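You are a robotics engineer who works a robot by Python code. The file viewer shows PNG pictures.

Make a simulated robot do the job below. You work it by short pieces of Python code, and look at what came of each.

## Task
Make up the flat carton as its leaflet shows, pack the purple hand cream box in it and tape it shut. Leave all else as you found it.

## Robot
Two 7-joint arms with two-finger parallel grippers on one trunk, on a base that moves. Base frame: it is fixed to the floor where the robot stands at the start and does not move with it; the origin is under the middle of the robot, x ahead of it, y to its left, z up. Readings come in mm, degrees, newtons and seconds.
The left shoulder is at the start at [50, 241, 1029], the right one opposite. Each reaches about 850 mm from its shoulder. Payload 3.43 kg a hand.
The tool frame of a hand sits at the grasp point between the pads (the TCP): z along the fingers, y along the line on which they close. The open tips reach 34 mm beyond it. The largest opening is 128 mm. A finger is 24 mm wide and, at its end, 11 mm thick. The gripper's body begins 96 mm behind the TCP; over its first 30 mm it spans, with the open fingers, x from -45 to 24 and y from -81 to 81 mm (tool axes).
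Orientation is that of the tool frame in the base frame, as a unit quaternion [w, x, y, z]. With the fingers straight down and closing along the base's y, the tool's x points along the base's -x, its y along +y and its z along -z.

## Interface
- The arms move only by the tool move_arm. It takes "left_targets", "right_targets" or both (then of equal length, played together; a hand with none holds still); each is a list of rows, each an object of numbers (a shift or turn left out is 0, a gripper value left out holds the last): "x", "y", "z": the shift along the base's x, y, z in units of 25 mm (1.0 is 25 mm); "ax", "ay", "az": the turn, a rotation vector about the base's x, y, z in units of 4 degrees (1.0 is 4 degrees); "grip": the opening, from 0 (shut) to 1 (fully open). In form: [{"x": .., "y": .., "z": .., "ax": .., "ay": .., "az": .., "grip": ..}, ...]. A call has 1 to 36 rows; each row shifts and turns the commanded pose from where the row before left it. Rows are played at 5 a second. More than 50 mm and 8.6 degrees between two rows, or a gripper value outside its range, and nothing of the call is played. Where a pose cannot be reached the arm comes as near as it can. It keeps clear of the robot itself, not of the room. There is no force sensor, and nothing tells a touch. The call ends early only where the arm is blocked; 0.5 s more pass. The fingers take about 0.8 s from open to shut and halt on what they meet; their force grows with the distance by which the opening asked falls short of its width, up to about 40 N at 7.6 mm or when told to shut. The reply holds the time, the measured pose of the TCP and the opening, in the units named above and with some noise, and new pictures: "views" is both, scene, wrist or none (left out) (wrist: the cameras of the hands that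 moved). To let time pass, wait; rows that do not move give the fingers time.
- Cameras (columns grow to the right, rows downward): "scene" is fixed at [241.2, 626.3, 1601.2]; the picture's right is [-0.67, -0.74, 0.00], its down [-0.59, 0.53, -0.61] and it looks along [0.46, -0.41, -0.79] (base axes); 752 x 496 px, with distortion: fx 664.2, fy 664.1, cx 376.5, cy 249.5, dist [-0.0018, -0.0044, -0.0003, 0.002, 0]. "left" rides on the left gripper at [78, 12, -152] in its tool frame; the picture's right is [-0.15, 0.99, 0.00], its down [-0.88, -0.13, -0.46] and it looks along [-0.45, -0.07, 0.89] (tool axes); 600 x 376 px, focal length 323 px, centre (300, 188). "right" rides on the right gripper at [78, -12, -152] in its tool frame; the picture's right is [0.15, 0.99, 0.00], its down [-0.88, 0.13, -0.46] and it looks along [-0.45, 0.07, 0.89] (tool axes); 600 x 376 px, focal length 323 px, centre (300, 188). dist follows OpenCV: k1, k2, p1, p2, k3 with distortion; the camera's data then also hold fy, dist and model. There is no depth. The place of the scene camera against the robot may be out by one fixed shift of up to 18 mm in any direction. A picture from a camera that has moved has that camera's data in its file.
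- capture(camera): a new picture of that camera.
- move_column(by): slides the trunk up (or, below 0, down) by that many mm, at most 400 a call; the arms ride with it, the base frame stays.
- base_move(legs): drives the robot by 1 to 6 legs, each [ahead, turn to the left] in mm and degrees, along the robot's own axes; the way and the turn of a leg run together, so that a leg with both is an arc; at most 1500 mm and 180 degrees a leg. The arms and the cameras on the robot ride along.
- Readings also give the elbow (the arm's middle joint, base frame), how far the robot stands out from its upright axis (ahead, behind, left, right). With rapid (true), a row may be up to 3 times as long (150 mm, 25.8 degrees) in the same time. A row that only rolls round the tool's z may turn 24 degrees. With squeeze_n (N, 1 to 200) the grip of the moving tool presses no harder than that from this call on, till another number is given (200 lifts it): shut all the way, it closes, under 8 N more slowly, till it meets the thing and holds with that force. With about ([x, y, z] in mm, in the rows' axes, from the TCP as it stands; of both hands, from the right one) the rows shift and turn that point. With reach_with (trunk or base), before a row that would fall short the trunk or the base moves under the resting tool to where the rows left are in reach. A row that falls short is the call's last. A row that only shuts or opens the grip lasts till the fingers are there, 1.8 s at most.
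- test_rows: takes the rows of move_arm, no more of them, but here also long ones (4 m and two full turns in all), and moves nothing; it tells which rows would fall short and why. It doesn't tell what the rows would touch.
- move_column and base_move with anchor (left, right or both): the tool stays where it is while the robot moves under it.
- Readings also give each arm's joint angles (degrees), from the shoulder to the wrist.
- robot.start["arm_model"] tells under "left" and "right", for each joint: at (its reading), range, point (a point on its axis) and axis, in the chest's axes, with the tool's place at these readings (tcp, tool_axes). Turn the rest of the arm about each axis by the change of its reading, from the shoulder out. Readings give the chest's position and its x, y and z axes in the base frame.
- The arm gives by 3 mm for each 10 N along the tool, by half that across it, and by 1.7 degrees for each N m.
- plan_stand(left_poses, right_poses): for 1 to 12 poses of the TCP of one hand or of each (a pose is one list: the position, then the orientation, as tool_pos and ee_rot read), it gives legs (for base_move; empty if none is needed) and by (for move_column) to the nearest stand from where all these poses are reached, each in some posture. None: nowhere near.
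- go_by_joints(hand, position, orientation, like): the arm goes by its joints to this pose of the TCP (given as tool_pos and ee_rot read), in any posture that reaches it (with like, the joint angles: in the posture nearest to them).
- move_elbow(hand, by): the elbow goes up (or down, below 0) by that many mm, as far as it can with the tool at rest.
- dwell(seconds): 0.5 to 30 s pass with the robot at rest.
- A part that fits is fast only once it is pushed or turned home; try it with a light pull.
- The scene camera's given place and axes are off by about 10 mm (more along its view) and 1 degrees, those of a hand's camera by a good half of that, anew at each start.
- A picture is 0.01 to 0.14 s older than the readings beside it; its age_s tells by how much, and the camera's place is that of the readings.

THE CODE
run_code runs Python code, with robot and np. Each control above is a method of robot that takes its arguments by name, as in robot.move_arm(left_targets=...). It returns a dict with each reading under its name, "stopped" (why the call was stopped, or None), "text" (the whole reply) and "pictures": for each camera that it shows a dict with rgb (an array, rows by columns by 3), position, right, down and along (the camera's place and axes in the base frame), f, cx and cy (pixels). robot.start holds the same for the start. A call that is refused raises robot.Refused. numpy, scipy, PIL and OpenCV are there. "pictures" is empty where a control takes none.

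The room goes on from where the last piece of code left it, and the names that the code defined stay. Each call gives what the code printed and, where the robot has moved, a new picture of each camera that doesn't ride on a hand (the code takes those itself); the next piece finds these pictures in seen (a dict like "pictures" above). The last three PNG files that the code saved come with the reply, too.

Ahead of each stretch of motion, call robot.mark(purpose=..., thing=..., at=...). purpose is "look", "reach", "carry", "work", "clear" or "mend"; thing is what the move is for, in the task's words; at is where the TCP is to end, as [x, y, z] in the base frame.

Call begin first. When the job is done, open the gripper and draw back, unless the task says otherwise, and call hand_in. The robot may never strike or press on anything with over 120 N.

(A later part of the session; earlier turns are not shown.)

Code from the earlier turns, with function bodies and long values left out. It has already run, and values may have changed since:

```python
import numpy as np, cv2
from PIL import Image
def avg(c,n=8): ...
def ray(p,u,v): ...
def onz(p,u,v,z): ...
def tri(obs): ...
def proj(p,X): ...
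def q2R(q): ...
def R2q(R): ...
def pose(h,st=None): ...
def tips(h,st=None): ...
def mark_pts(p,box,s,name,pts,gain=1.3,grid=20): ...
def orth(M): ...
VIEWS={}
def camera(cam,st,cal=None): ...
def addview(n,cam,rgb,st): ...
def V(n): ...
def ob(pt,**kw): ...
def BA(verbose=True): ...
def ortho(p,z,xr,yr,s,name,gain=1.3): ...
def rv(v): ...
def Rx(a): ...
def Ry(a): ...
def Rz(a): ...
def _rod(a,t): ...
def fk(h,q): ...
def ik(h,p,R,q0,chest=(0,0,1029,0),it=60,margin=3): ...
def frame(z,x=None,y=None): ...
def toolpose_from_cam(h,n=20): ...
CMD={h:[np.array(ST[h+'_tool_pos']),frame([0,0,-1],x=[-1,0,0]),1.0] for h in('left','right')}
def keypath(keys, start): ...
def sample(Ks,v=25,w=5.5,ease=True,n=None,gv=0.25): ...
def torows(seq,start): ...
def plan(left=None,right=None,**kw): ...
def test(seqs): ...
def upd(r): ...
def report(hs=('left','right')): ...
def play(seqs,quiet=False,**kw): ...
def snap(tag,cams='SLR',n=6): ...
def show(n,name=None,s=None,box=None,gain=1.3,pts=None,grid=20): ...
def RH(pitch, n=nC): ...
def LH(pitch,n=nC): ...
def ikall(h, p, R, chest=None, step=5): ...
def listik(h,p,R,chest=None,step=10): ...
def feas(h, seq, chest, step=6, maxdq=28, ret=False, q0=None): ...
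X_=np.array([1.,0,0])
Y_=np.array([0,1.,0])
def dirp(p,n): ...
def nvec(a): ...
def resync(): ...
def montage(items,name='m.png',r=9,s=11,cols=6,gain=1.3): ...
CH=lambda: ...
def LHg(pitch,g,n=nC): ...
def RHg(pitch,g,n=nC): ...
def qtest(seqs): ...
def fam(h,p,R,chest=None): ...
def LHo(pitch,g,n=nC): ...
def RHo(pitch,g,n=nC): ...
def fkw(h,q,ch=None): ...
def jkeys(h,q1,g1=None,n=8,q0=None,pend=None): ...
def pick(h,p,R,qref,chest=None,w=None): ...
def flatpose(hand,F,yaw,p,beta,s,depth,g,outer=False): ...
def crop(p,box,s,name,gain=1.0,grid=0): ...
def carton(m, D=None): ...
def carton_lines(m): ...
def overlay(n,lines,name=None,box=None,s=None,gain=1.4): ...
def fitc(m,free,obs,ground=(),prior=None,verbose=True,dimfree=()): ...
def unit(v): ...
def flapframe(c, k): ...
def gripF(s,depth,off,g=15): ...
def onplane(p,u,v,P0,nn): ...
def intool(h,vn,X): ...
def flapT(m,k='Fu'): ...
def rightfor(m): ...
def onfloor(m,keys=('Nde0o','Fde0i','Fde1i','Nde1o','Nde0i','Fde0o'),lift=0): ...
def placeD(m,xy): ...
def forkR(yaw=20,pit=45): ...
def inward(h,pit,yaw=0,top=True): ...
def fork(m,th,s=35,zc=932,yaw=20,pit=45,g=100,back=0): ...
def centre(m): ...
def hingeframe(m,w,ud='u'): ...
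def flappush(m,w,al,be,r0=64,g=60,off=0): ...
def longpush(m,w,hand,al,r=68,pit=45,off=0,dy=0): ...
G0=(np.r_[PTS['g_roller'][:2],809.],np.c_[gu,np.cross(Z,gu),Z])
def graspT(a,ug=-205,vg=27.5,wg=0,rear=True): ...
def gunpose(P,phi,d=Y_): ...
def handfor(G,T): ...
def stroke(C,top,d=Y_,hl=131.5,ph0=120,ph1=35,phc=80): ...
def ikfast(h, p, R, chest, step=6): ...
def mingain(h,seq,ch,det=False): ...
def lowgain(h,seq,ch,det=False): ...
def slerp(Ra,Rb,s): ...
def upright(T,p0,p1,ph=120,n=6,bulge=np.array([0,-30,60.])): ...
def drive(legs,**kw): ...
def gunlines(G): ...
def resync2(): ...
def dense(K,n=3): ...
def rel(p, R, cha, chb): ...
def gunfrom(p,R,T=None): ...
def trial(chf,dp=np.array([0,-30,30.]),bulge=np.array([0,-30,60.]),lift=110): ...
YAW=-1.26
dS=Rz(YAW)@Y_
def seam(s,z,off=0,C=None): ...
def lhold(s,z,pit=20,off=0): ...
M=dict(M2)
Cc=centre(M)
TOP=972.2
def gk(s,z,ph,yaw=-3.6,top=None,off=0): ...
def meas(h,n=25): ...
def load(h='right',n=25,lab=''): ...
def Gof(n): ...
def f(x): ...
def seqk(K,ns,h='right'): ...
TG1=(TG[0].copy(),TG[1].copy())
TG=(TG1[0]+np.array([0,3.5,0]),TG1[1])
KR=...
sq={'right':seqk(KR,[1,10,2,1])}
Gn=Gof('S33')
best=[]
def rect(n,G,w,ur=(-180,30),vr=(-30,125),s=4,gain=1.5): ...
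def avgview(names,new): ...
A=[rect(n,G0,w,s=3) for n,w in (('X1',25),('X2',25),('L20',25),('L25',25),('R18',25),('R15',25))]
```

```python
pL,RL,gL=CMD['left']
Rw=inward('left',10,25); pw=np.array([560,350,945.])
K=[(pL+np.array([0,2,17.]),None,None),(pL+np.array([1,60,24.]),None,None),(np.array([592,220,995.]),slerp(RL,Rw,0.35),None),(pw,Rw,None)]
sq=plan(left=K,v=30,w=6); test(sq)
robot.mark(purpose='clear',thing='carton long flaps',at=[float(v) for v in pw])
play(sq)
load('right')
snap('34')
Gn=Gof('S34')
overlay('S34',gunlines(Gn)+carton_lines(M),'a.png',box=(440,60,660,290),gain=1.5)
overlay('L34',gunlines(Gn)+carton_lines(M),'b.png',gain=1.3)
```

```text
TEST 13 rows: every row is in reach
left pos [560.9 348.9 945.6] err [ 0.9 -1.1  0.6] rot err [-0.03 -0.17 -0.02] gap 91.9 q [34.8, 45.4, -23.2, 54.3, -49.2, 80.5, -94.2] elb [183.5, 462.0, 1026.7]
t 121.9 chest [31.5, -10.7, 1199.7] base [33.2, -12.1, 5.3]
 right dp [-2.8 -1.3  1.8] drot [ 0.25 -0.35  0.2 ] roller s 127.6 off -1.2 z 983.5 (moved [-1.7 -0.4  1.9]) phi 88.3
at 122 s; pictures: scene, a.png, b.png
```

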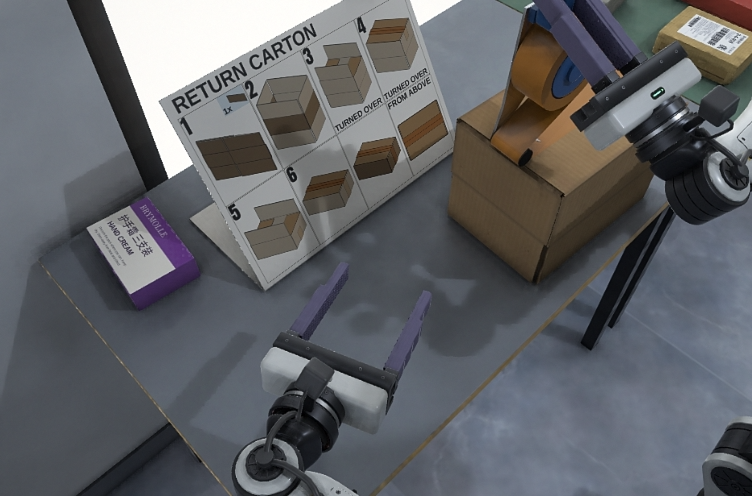

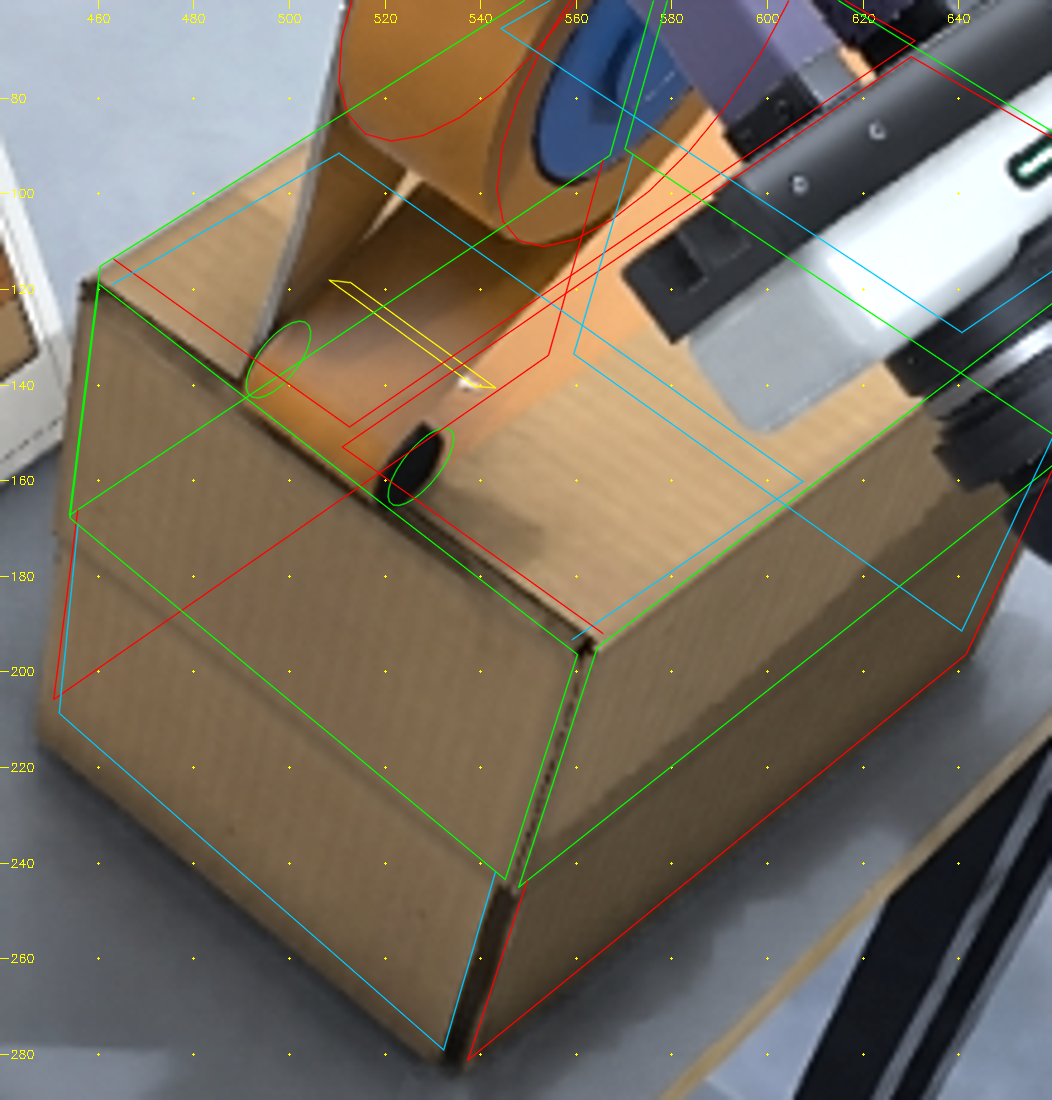

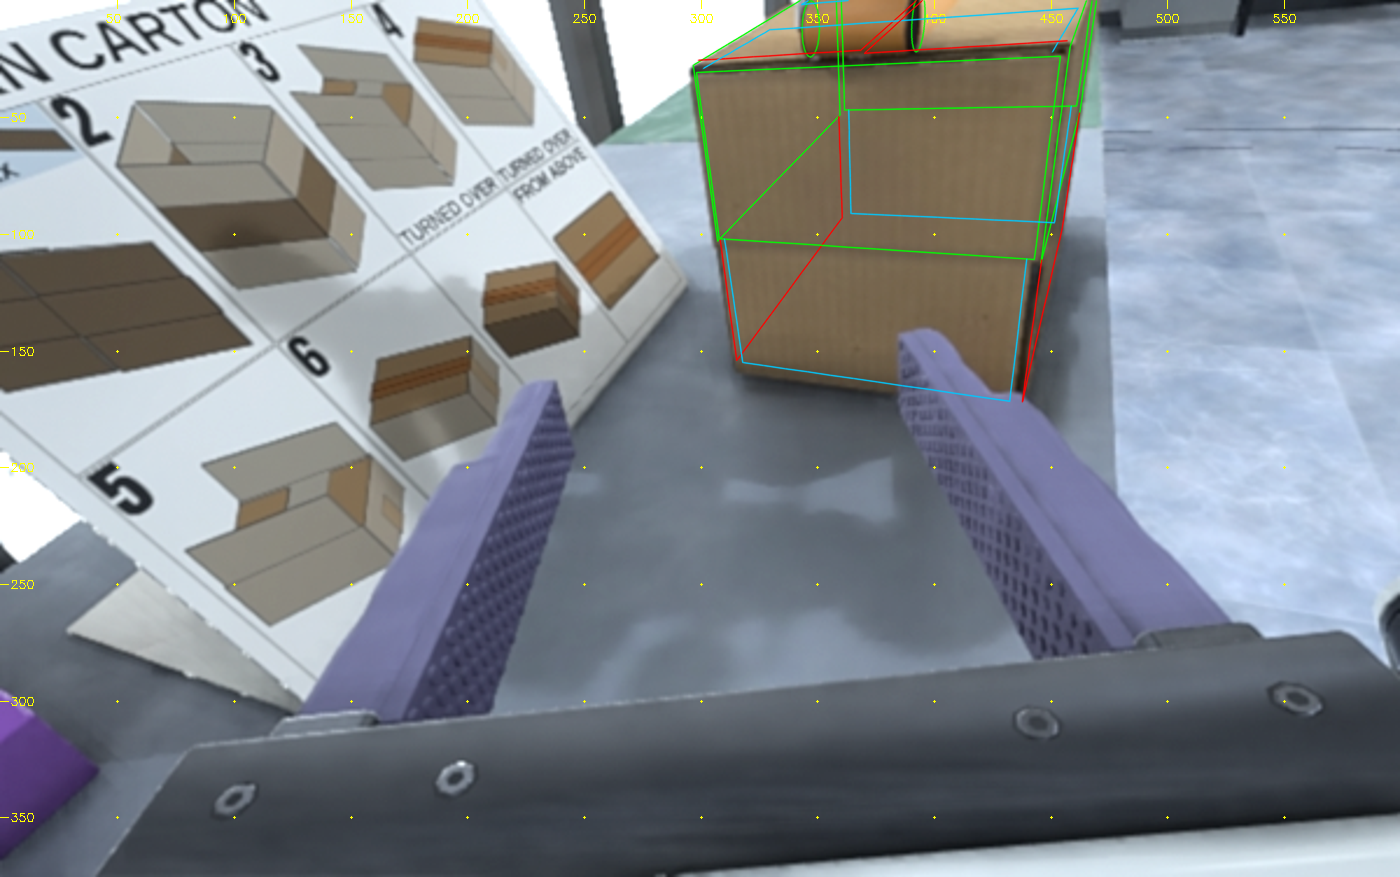

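```python
show('L34','a.png',box=(285,0,480,180),gain=1.5)
show('S34','b.png',box=(440,100,580,290),gain=1.6)
```

```text
at 122 s; pictures: a.png, b.png
```

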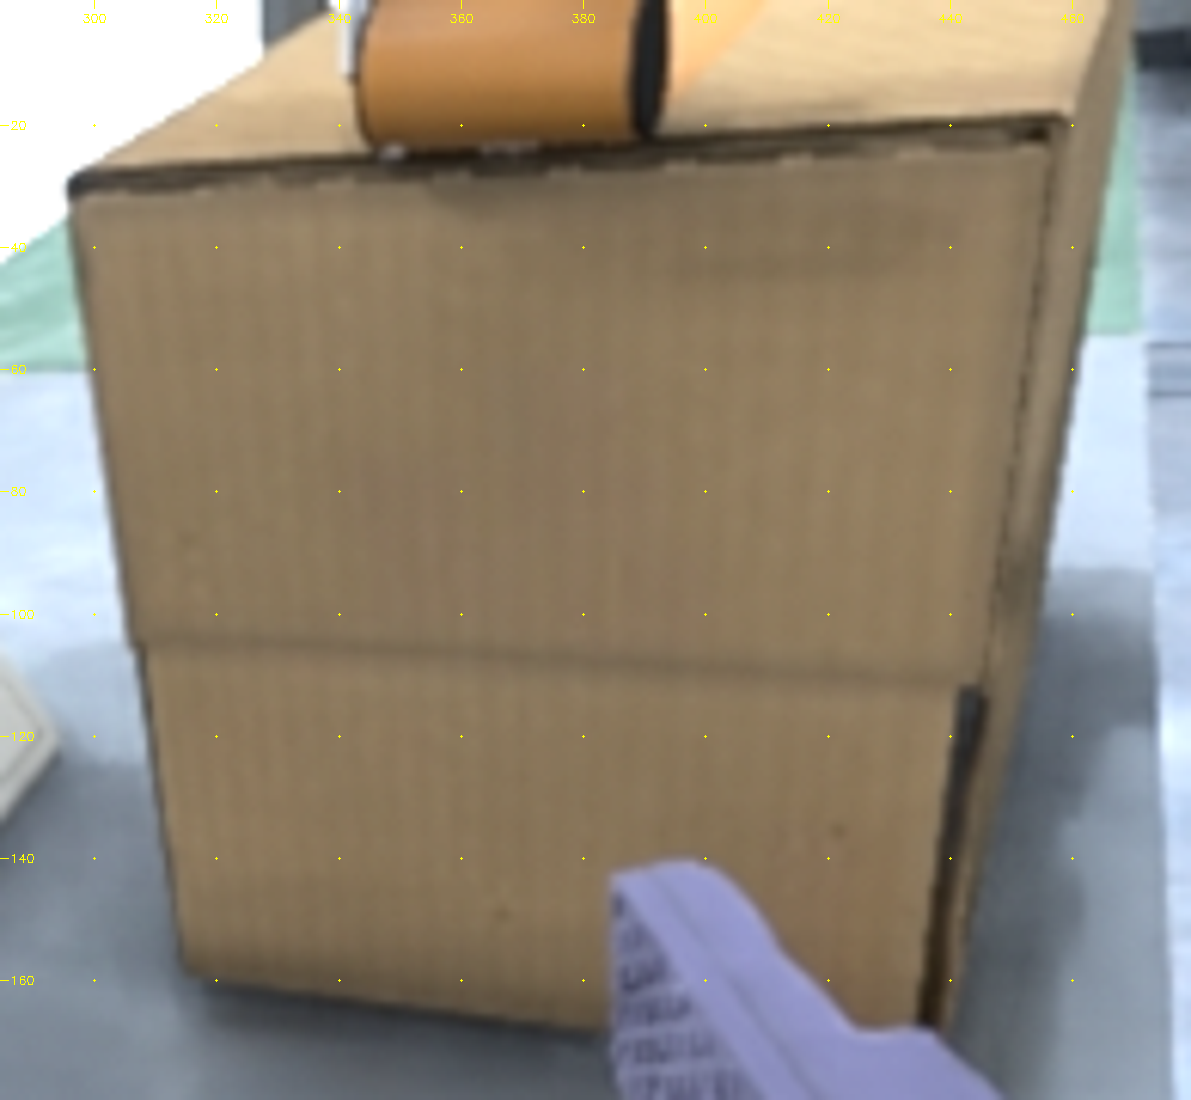

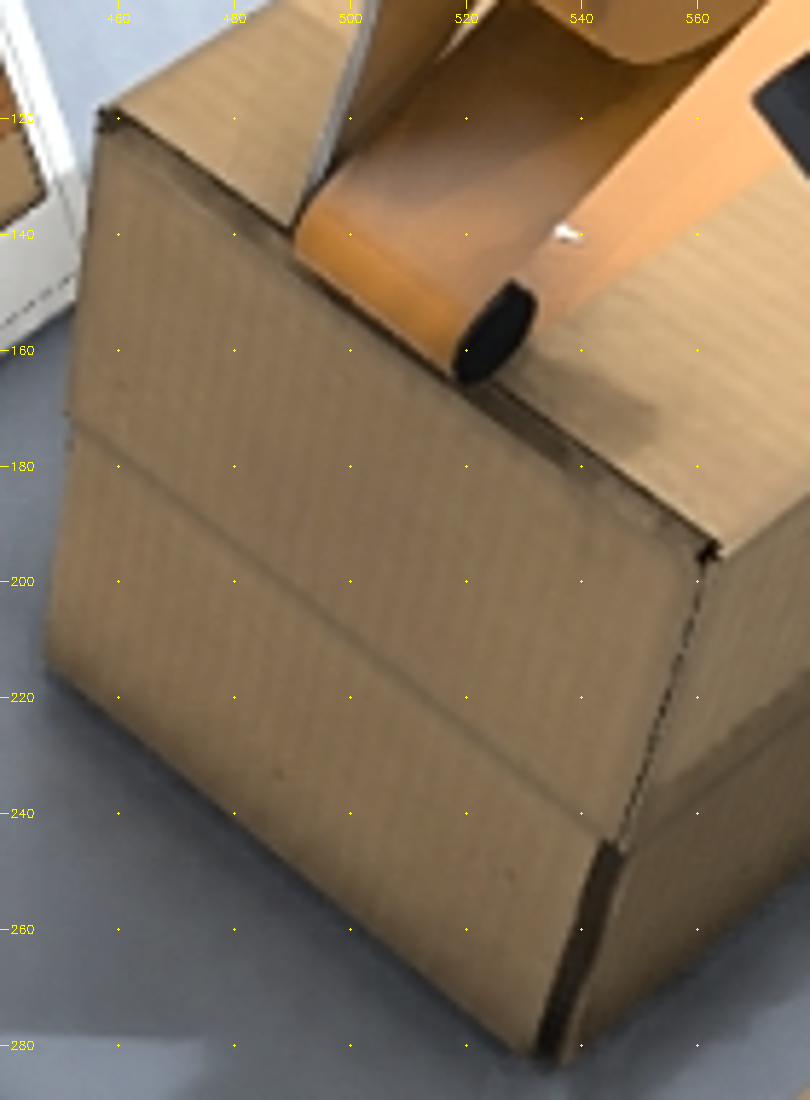

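```python
obs=[('L34','Luh0o',297.5,31.8),('L34','Luh1o',455,23),('L34','Ldh0o',307,104.5),('L34','Ldh1o',445,111.5),('L34','Lde0o',314.5,158.5),('L34','Nur0o',459,18.3),('L34','Fur1o',297,27.5),
('S34','Luh0o',457,123),('S34','Luh1o',560,197.5),('S34','Ldh0o',451.5,171.5),('S34','Ldh1o',545,244.5),('S34','Lde0o',448,215),('S34','Lde1o',532,282),('S34','Nur0o',564,193),('S34','Fur1o',459.5,117.5),('S34','Nde1o',642.5,198),('S32','Fur0o',580,40.7),('S32','Nur1o',686,102.5)]
M3=fitc(M,['x','y','rz','th','dL'],obs)
c=carton(M3); wl=(c['Luh0o']+c['Luh1o'])/2; print(centre(M3),wl,'wall s',(wl-Cc)@dS,'wall yaw',M3['rz']+M3['th']-90)
print(tri([(V('S34'),524.7,157),(V('L34'),390.5,8)]), (lambda G:G[0]+G[1]@[0,0,26])(Gof('S34')))
print(tri([(V('S34'),560,197.5),(V('L34'),455,23)]),tri([(V('S34'),457,123),(V('L34'),297.5,31.8)]))
```

```text
{'x': 688.0, 'y': 81.0, 'z': 920.5, 'rx': -0.0, 'ry': -0.1, 'rz': -1.5, 'th': 90.1, 'uF': 90.0, 'uL': 90.0, 'uN': 90.0, 'uR': 90.0, 'dF': 0.0, 'dL': -0.6, 'dN': 0.0, 'dR': 0.7} {}
[('L34', 'Lde0o', [1.4, 0.1]), ('L34', 'Nur0o', [-0.1, -1.3]), ('S34', 'Lde0o', [-0.6, -2.1]), ('S34', 'Nur0o', [2.0, 0.5]), ('S32', 'Fur0o', [-0.6, 2.0]), ('S32', 'Nur1o', [-0.7, 1.6])] []
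[595.08 -44.92 970.48] [598.57  86.28 967.38] wall s 136.10260718586153 wall yaw -1.4468240221313238
(array([574.75,  82.96, 985.04]), [0.2, 0.2]) [573.11  79.08 983.39]
(array([509.91,  89.16, 967.97]), [0.2, 0.2]) (array([686.24,  85.31, 968.03]), [0.3, 0.3])
at 122 s; pictures: none, as the robot has not moved
```

```python
M=dict(M3); Cc=centre(M); YAW=-1.45; dS=Rz(YAW)@Y_; nS=Rz(YAW)@X_; SW=131.3
TG2=(TG[0].copy(),TG[1].copy()); TG=(TG2[0]+np.array([1,3.5,1]),TG2[1])
def gw(y,z,ph,off=0.5): return gk(SW+y,z,ph,yaw=YAW,off=off)
Gc_=gunfrom(*CMD['right'][:2]); r=Gc_[0]-seam(0,0); print('cmd',r@dS-SW,r@nS,Gc_[0][2]-TOP)
KR=[gw(-3.5,10.2,84,2),gw(-1,8.5,66,1.5),gw(2.5,5.3,54,1),gw(5.5,2.5,48),gw(7.8,-1,46),gw(8.7,-6,45),gw(7,-33,44)]
sq={'right':seqk(KR,[1,3,2,1,1,1,3])}
test(sq)
robot.mark(purpose='work',thing='tape gun down the end wall',at=[float(v) for v in KR[-1][0]])
play(sq)
load('right')
snap('35')
Gn=Gof('S35')
overlay('S35',gunlines(Gn)+carton_lines(M),'a.png',box=(420,60,660,290),gain=1.5)
overlay('L35',gunlines(Gn)+carton_lines(M),'b.png',box=(285,0,480,180),gain=1.6)
show('L35','c.png',box=(320,0,440,100),gain=1.8)
```

```text
cmd -4.646374886836298 3.7032270811264887 10.277242588560284
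TEST 12 rows: every row is in reach
right pos [ 588.2  215.5 1099.5] err [ 0.15  2.37 -1.68] rot err [0.03 0.08 0.28] gap 21.7 q [66.1, -9.0, -96.2, 76.5, -42.2, -78.1, -127.8] elb [372.2, -151.6, 1072.6]
t 124.8 chest [33.5, -10.2, 1201.5] base [33.2, -12.1, 5.3]
 right dp [-1.5  1.5 -0.5] drot [ 0.06 -0.06  0.25] roller s 140.0 off -0.3 z 938.6 (moved [-0.8  1.7 -0.6]) phi 44.1
at 125 s; pictures: scene, a.png, b.png, c.png
```

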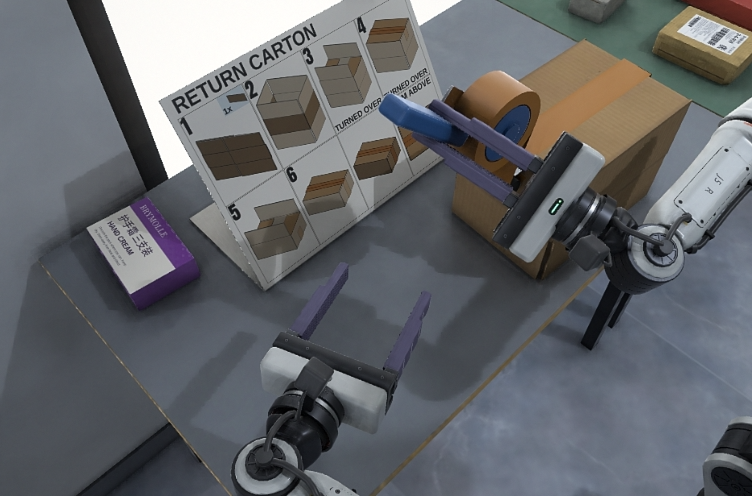

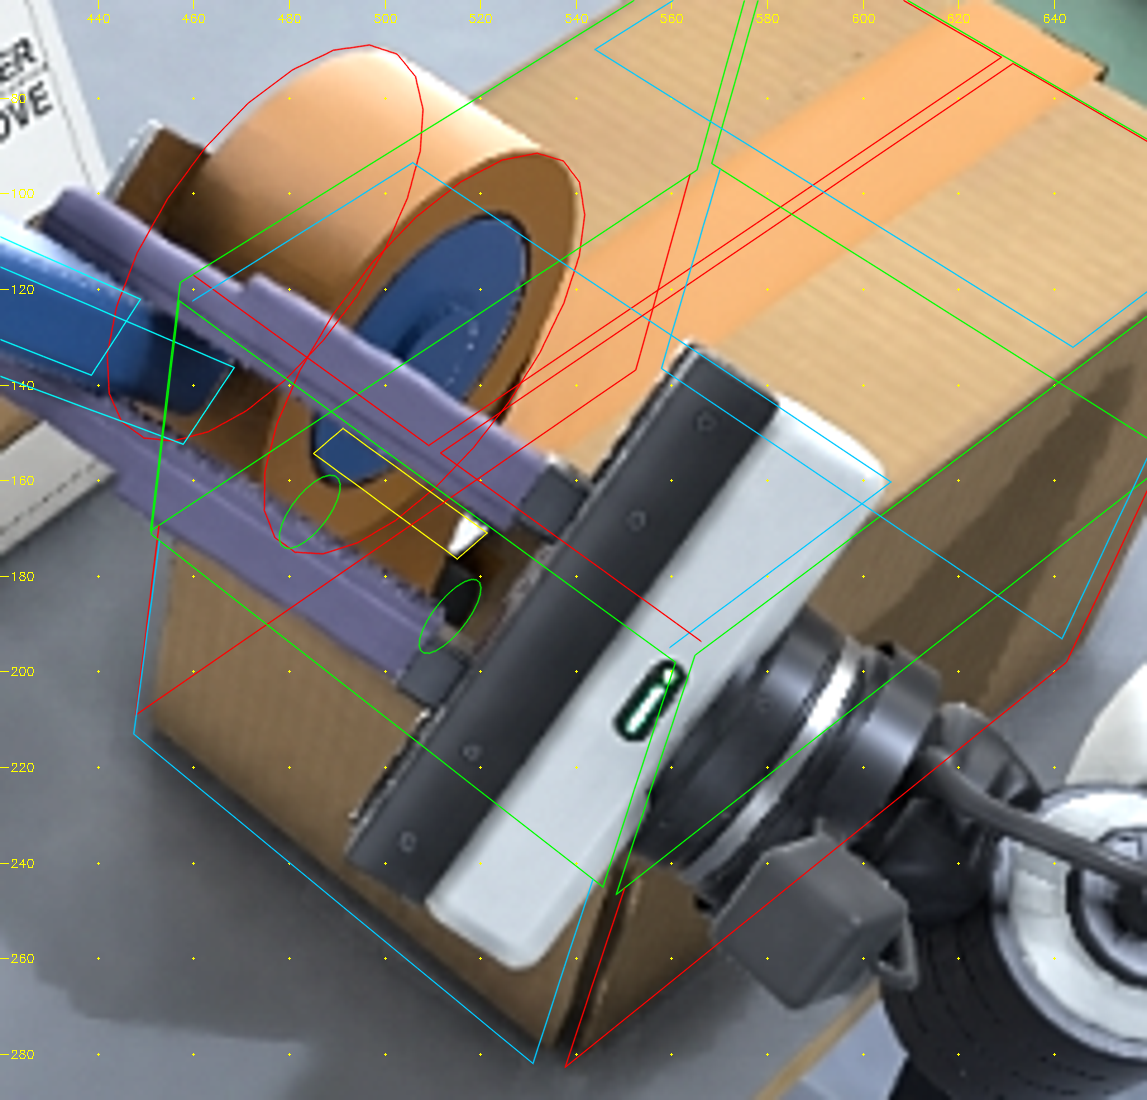

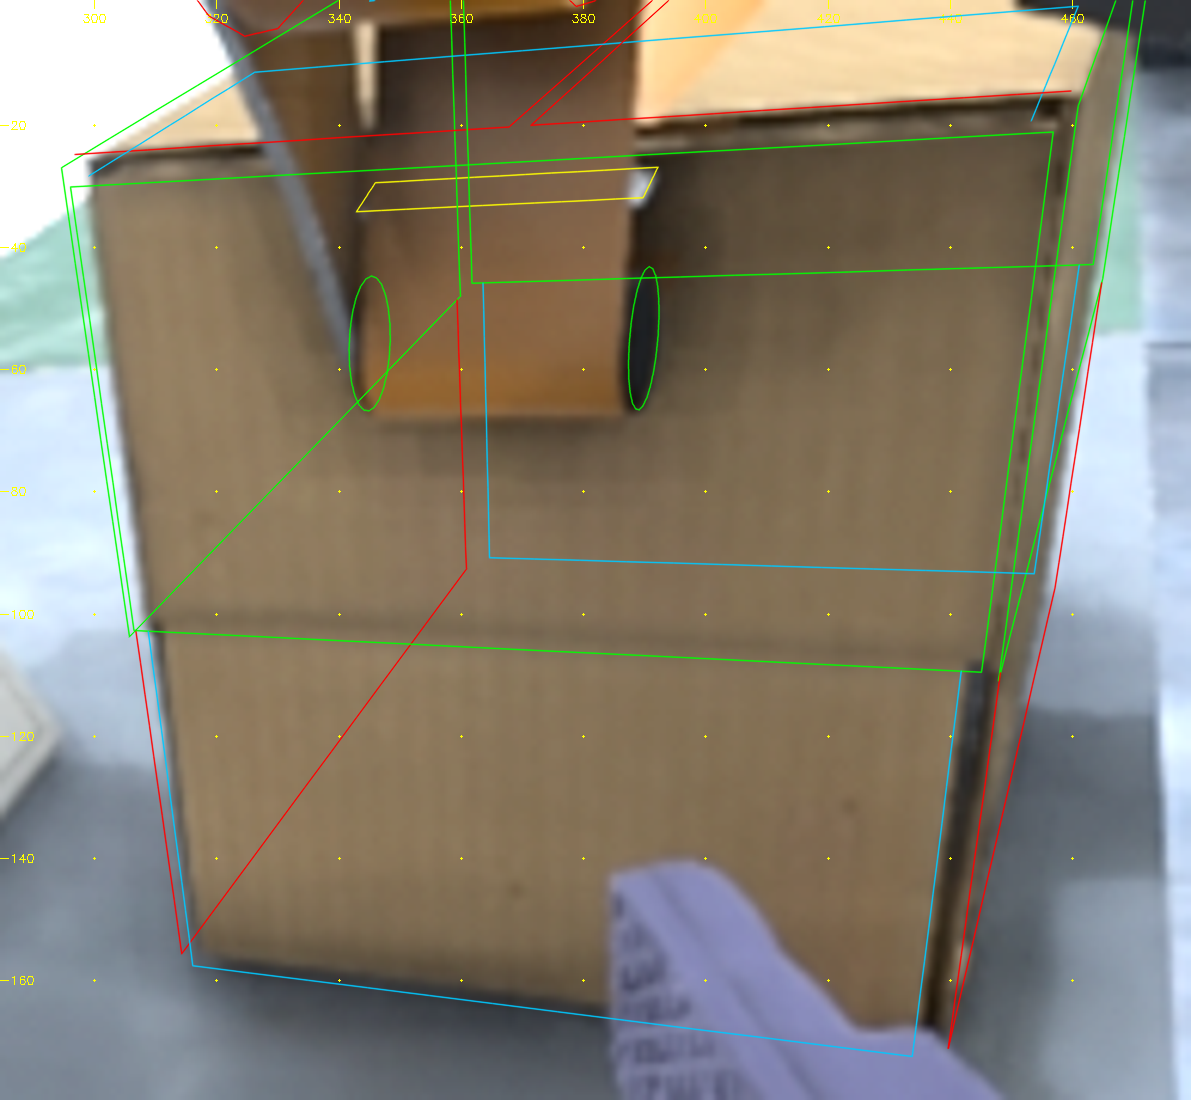

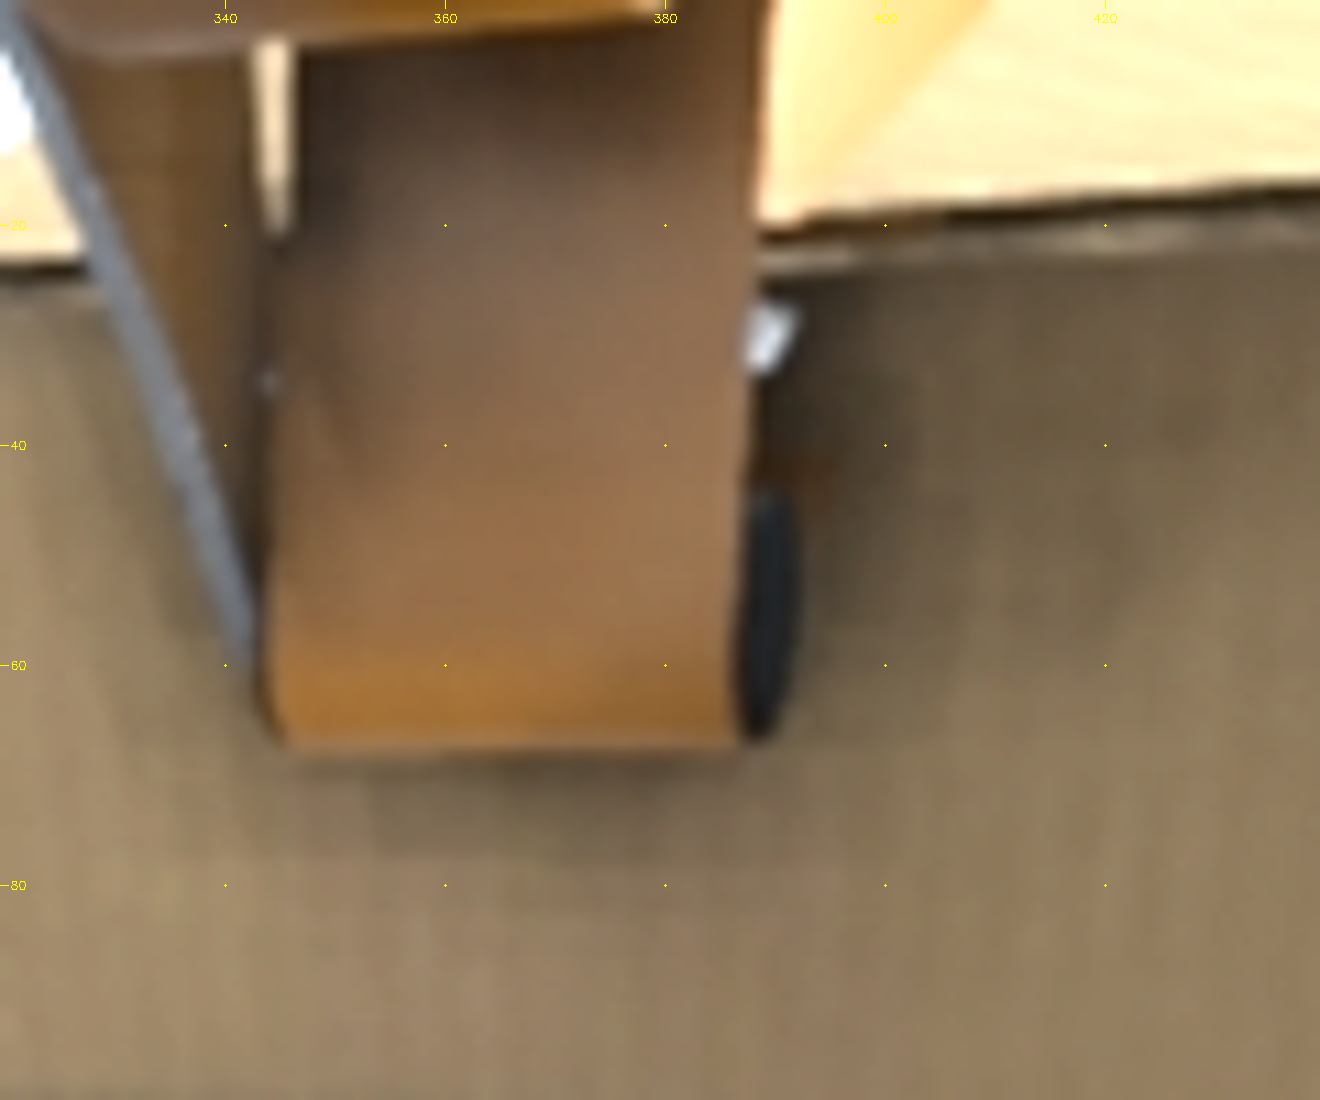

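```python
obs=[('L35','Luh0o',300.5,29),('L35','Luh1o',457,21.5),('L35','Ldh0o',309.5,101),('L35','Ldh1o',446.5,107.3),('L35','Lde0o',317,154.5),('L35','Nur0o',460,15.5),('L35','Fur1o',299.5,25),
('S35','Lde0o',452.5,212),('S35','Lde1o',536.3,278),('S35','Fur0o',584,38.5),('S35','Nur1o',690.5,100)]
M4=fitc(M,['x','y','rz'],obs)
montage([(o[0],o[1],o[2],o[3]) for o in obs],'a.png',gain=1.6)
c=carton(M4); wl=(c['Luh0o']+c['Luh1o'])/2; print(centre(M4),wl,'wall s',(wl-Cc)@dS)
show('S35','b.png',box=(560,25,700,120),gain=1.2)
```

```text
{'x': 687.6, 'y': 71.8, 'z': 920.5, 'rx': -0.0, 'ry': -0.1, 'rz': -1.5, 'th': 90.1, 'uF': 90.0, 'uL': 90.0, 'uN': 90.0, 'uR': 90.0, 'dF': 0.0, 'dL': -0.6, 'dN': 0.0, 'dR': 0.7} {}
[('L35', 'Luh0o', [-1.2, -1.0]), ('L35', 'Luh1o', [0.8, -2.8]), ('L35', 'Ldh1o', [-0.4, -1.2]), ('L35', 'Lde0o', [1.3, -0.2]), ('L35', 'Nur0o', [0.7, -3.3]), ('L35', 'Fur1o', [0.4, -2.2]), ('S35', 'Lde0o', [-0.8, -2.0]), ('S35', 'Fur0o', [-0.5, 1.8]), ('S35', 'Nur1o', [-1.2, 1.2])] []
[594.67 -54.08 970.48] [598.17  77.12 967.38] wall s 122.08526860000234
at 125 s; pictures: a.png, b.png
```

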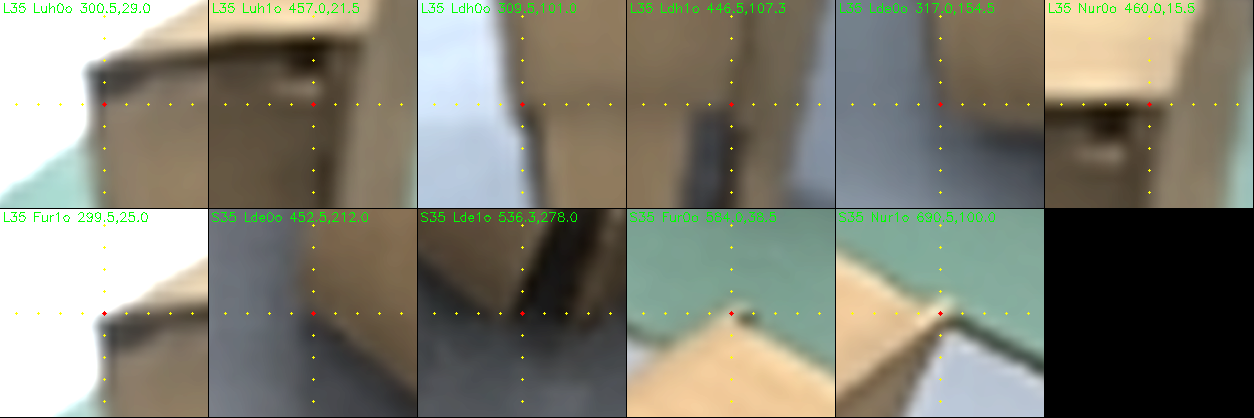

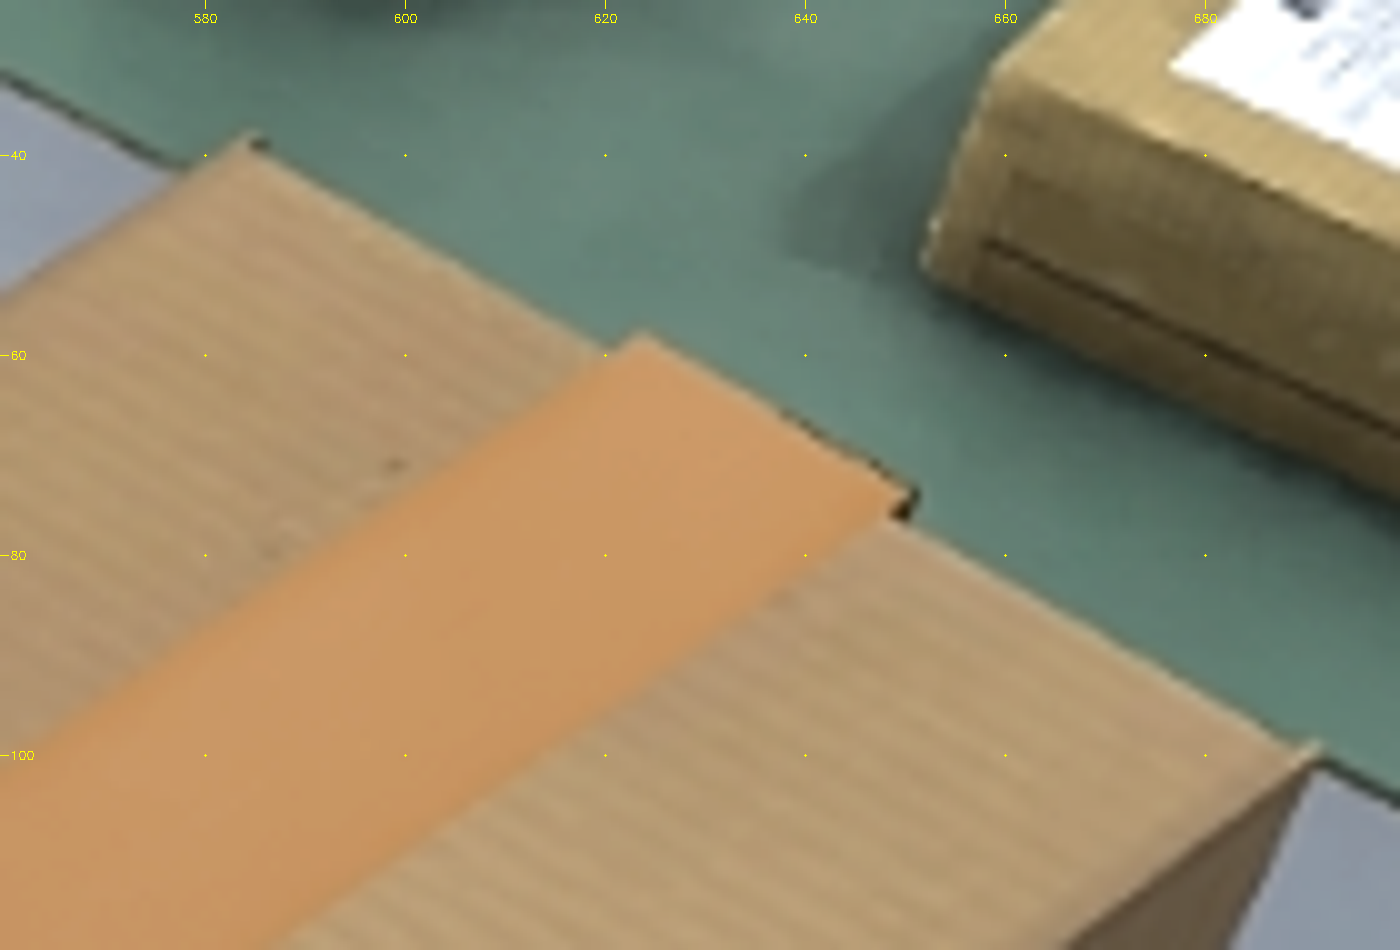

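```python
M=dict(M4); Cc=centre(M)
Gc_=gunfrom(*CMD['right'][:2]); r=Gc_[0]-seam(0,0); print('cmd',r@dS-SW,r@nS,Gc_[0][2]-TOP)
KR=[gw(10,-35,44),gw(8.5,-39,44),gw(10,-50,46),gw(11,-62,48)]
sq={'right':seqk(KR,[2,1,2,2])}
test(sq)
robot.mark(purpose='work',thing='tape gun down the end wall',at=[float(v) for v in KR[-1][0]])
play(sq)
load('right')
snap('36')
Gn=Gof('S36')
overlay('S36',gunlines(Gn)+carton_lines(M),'a.png',box=(420,20,720,290),gain=1.5)
overlay('L36',gunlines(Gn)+carton_lines(M),'b.png',box=(285,0,480,180),gain=1.6)
show('L36','c.png',box=(330,0,440,105),gain=2.4)
```

```text
cmd 16.162353835171444 0.6742610016809217 -33.0
TEST 7 rows: every row is in reach
right pos [ 586.   198.8 1080. ] err [-1.45  2.42 -0.12] rot err [-0.1   0.02  0.23] gap 21.7 q [63.3, -7.2, -97.3, 76.7, -46.1, -79.8, -122.2] elb [371.8, -161.2, 1064.9]
t 126.7 chest [33.4, -10.2, 1201.5] base [33.2, -12.1, 5.3]
 right dp [-1.4 -0.6  0.4] drot [0.09 0.07 0.1 ] roller s 141.9 off -0.9 z 910.5 (moved [-1.4 -0.3  0.3]) phi 48.1
at 127 s; pictures: scene, a.png, b.png, c.png
```

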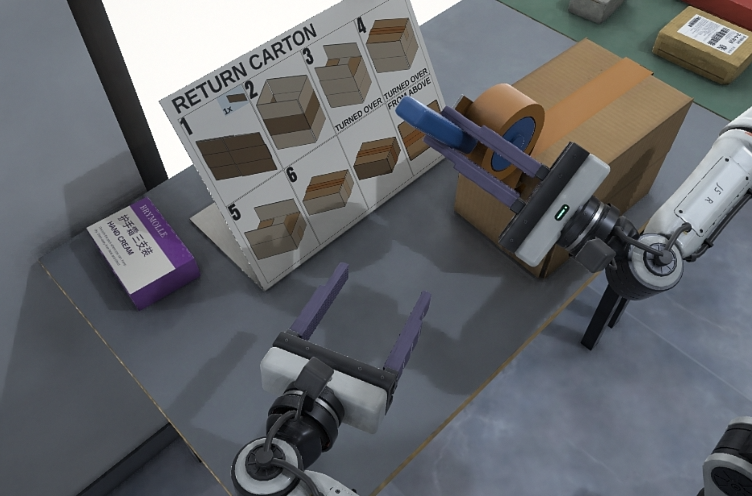

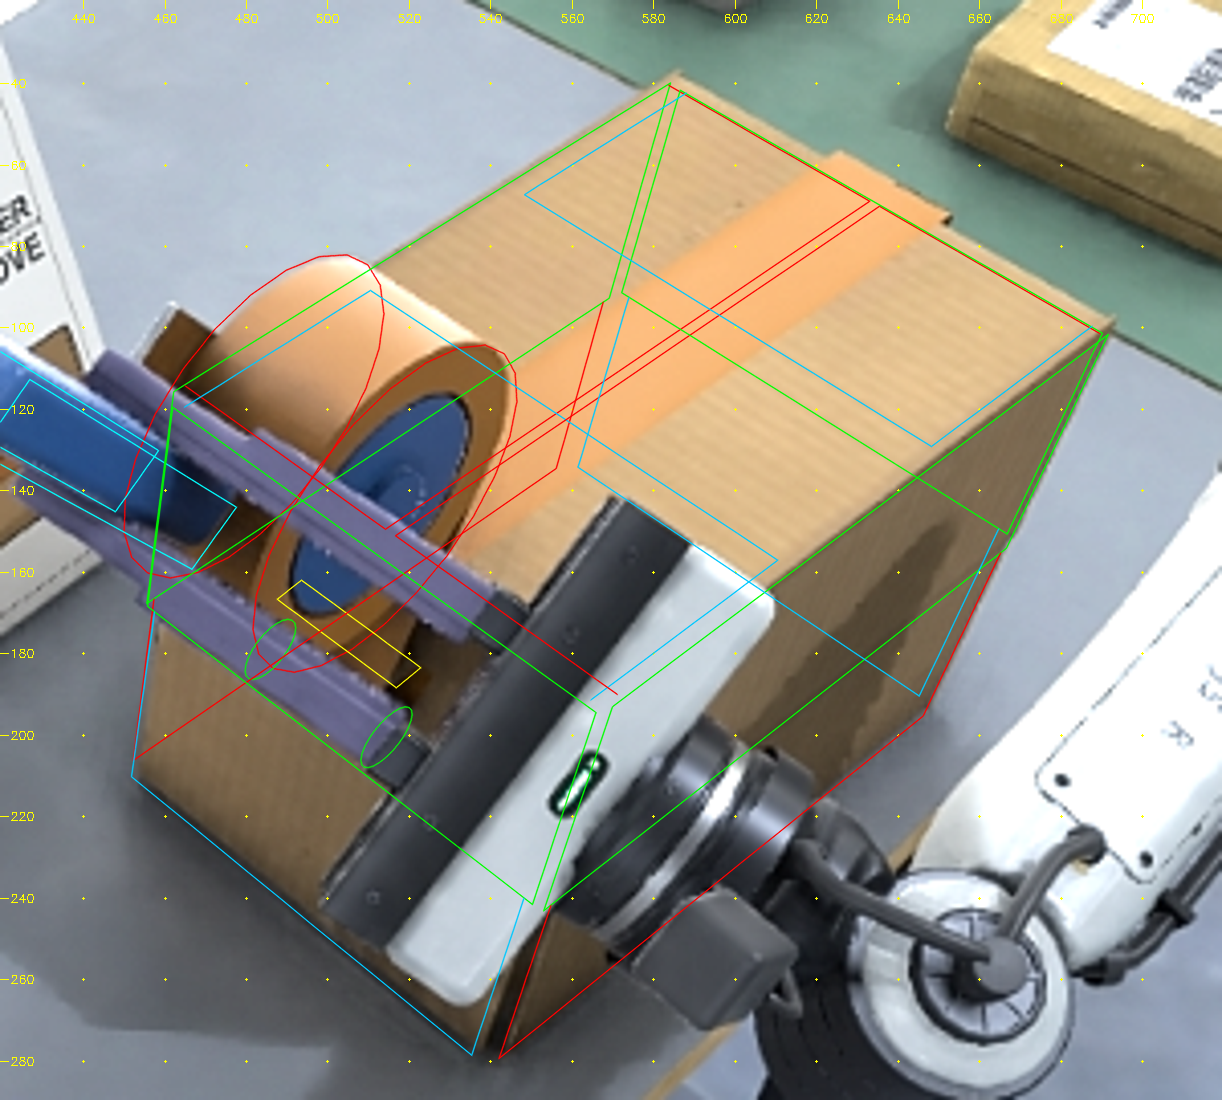

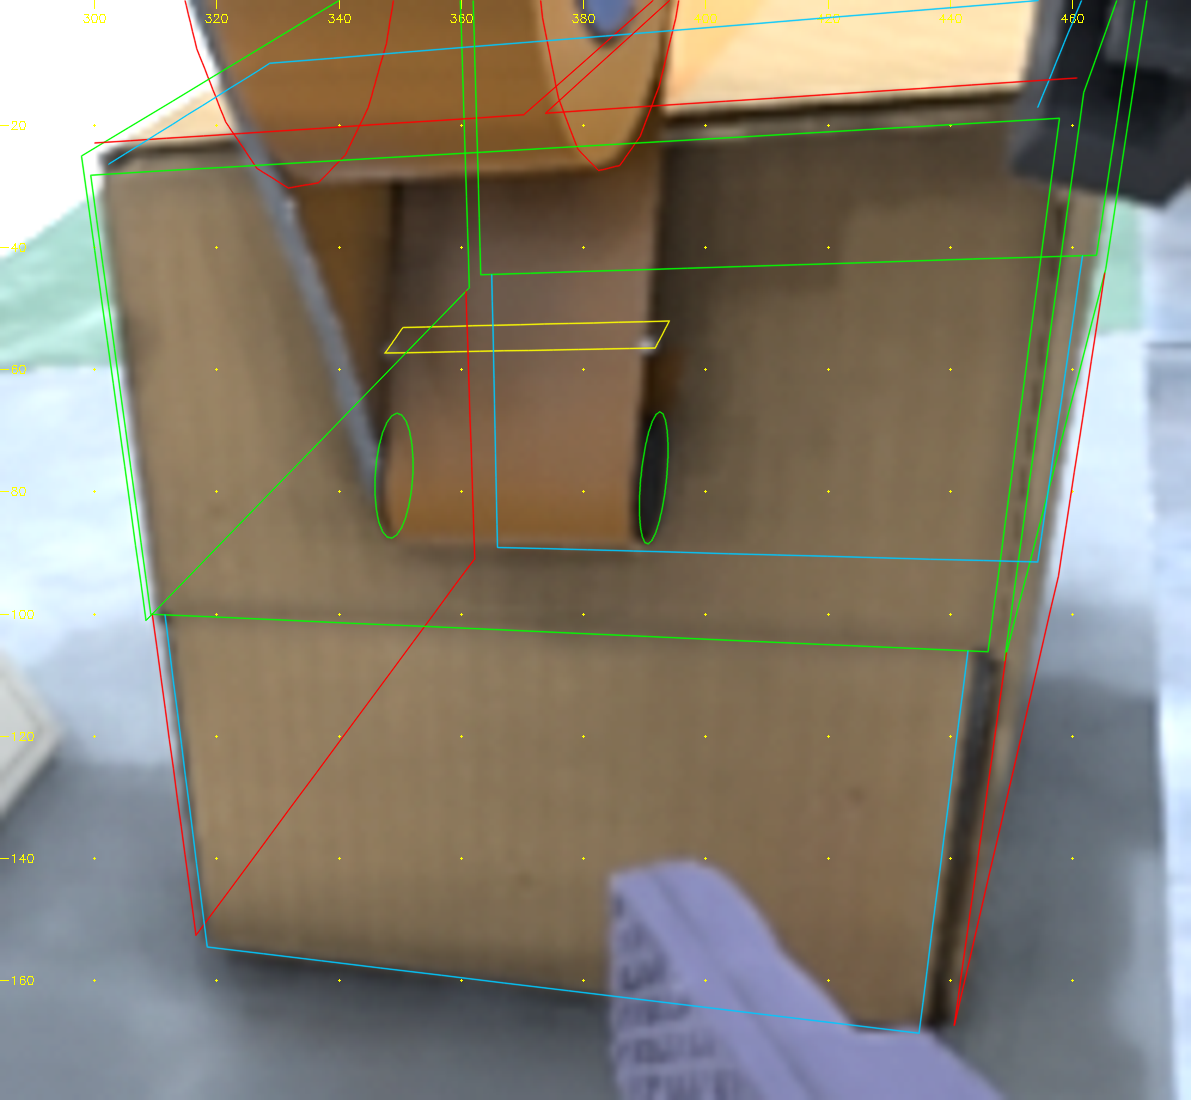

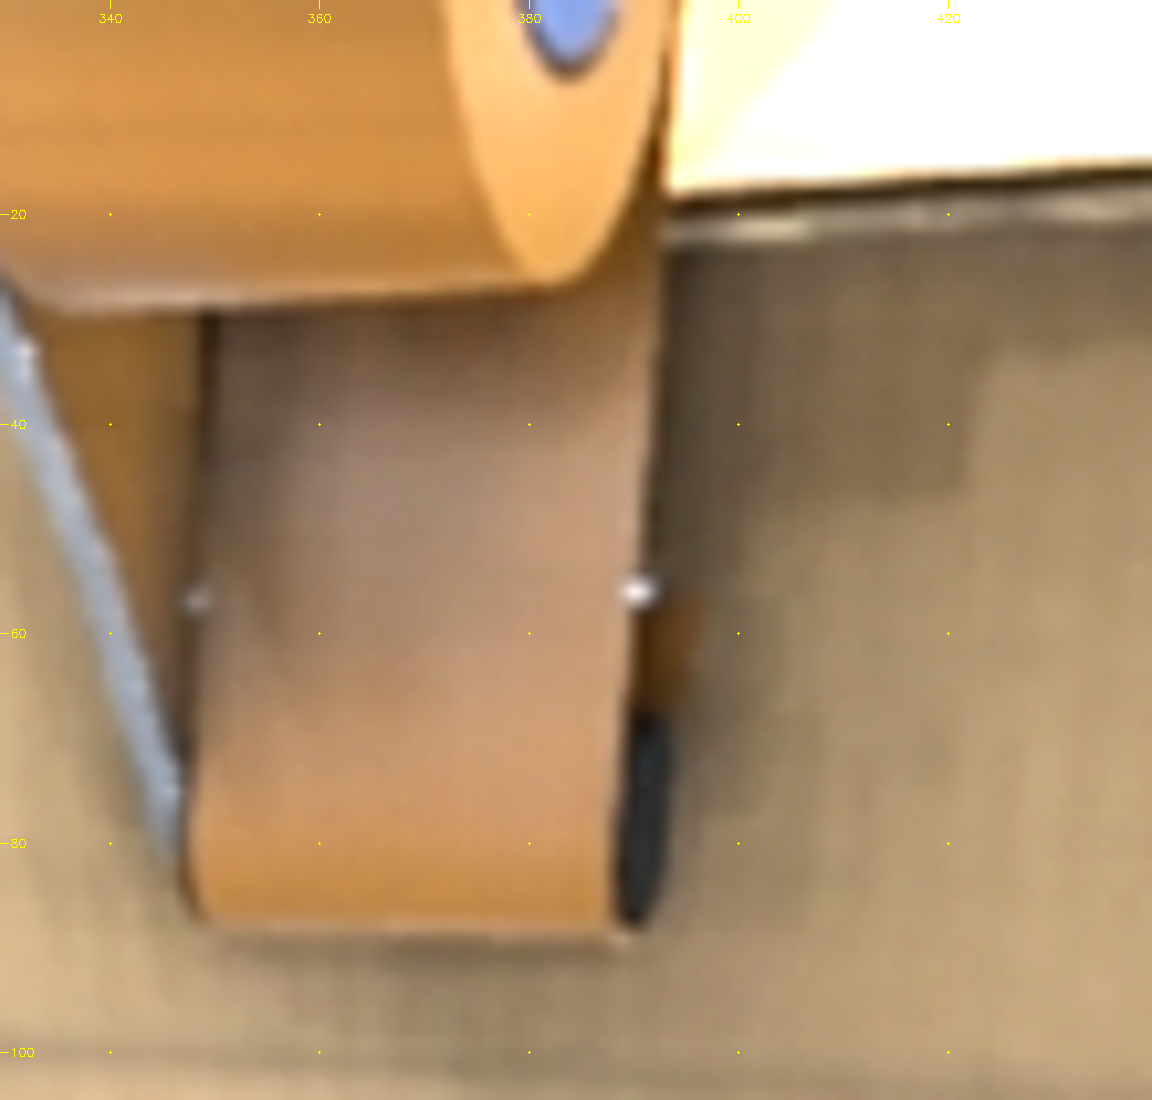

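```python
def wallpt(C,off,dep,y=0): return seam(SW+y,TOP-dep,off,C)
C36=Cc-dS*3.5
for n,C in (('L35',Cc),('L36',C36)):
    G=Gof(n.replace('L','S'))
    print(n,'wall edge',[proj(V(n),wallpt(C,-24,d))[0].round(1).tolist() for d in (0,10,20,30,40,50,60)])
    print('   tail',[proj(V(n),G[0]+G[1]@np.array(q))[0].round(1).tolist() for q in ([7.4,9.5,24],[-12.7,24.9,24],[-19.2,15.6,26])])
ims=[robot.capture(camera='left')['pictures']['left']['rgb'].astype(float) for i in range(24)]
VIEWS['L36']['rgb']=np.mean(ims,0).round().astype(np.uint8)
ims=[robot.capture(camera='scene')['pictures']['scene']['rgb'].astype(float) for i in range(24)]
VIEWS['S36']['rgb']=np.mean(ims,0).round().astype(np.uint8)
show('L36','a.png',box=(375,10,415,95),gain=3.0)
show('S36','b.png',box=(500,130,560,205),gain=2.8)
show('S35','c.png',box=(500,130,560,205),gain=2.8)
```

```text
L35 wall edge [[392.2, 17.7], [392.0, 27.7], [391.8, 37.4], [391.6, 46.7], [391.4, 55.7], [391.2, 64.5], [391.0, 73.0]]
   tail [[390.5, 50.0], [390.2, 26.9], [389.7, 31.8]]
L36 wall edge [[393.0, 17.0], [392.7, 26.9], [392.5, 36.5], [392.3, 45.8], [392.1, 54.8], [391.9, 63.5], [391.7, 72.0]]
   tail [[392.0, 73.3], [392.1, 52.0], [391.6, 56.4]]
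at 127 s; pictures: a.png, b.png, c.png
```

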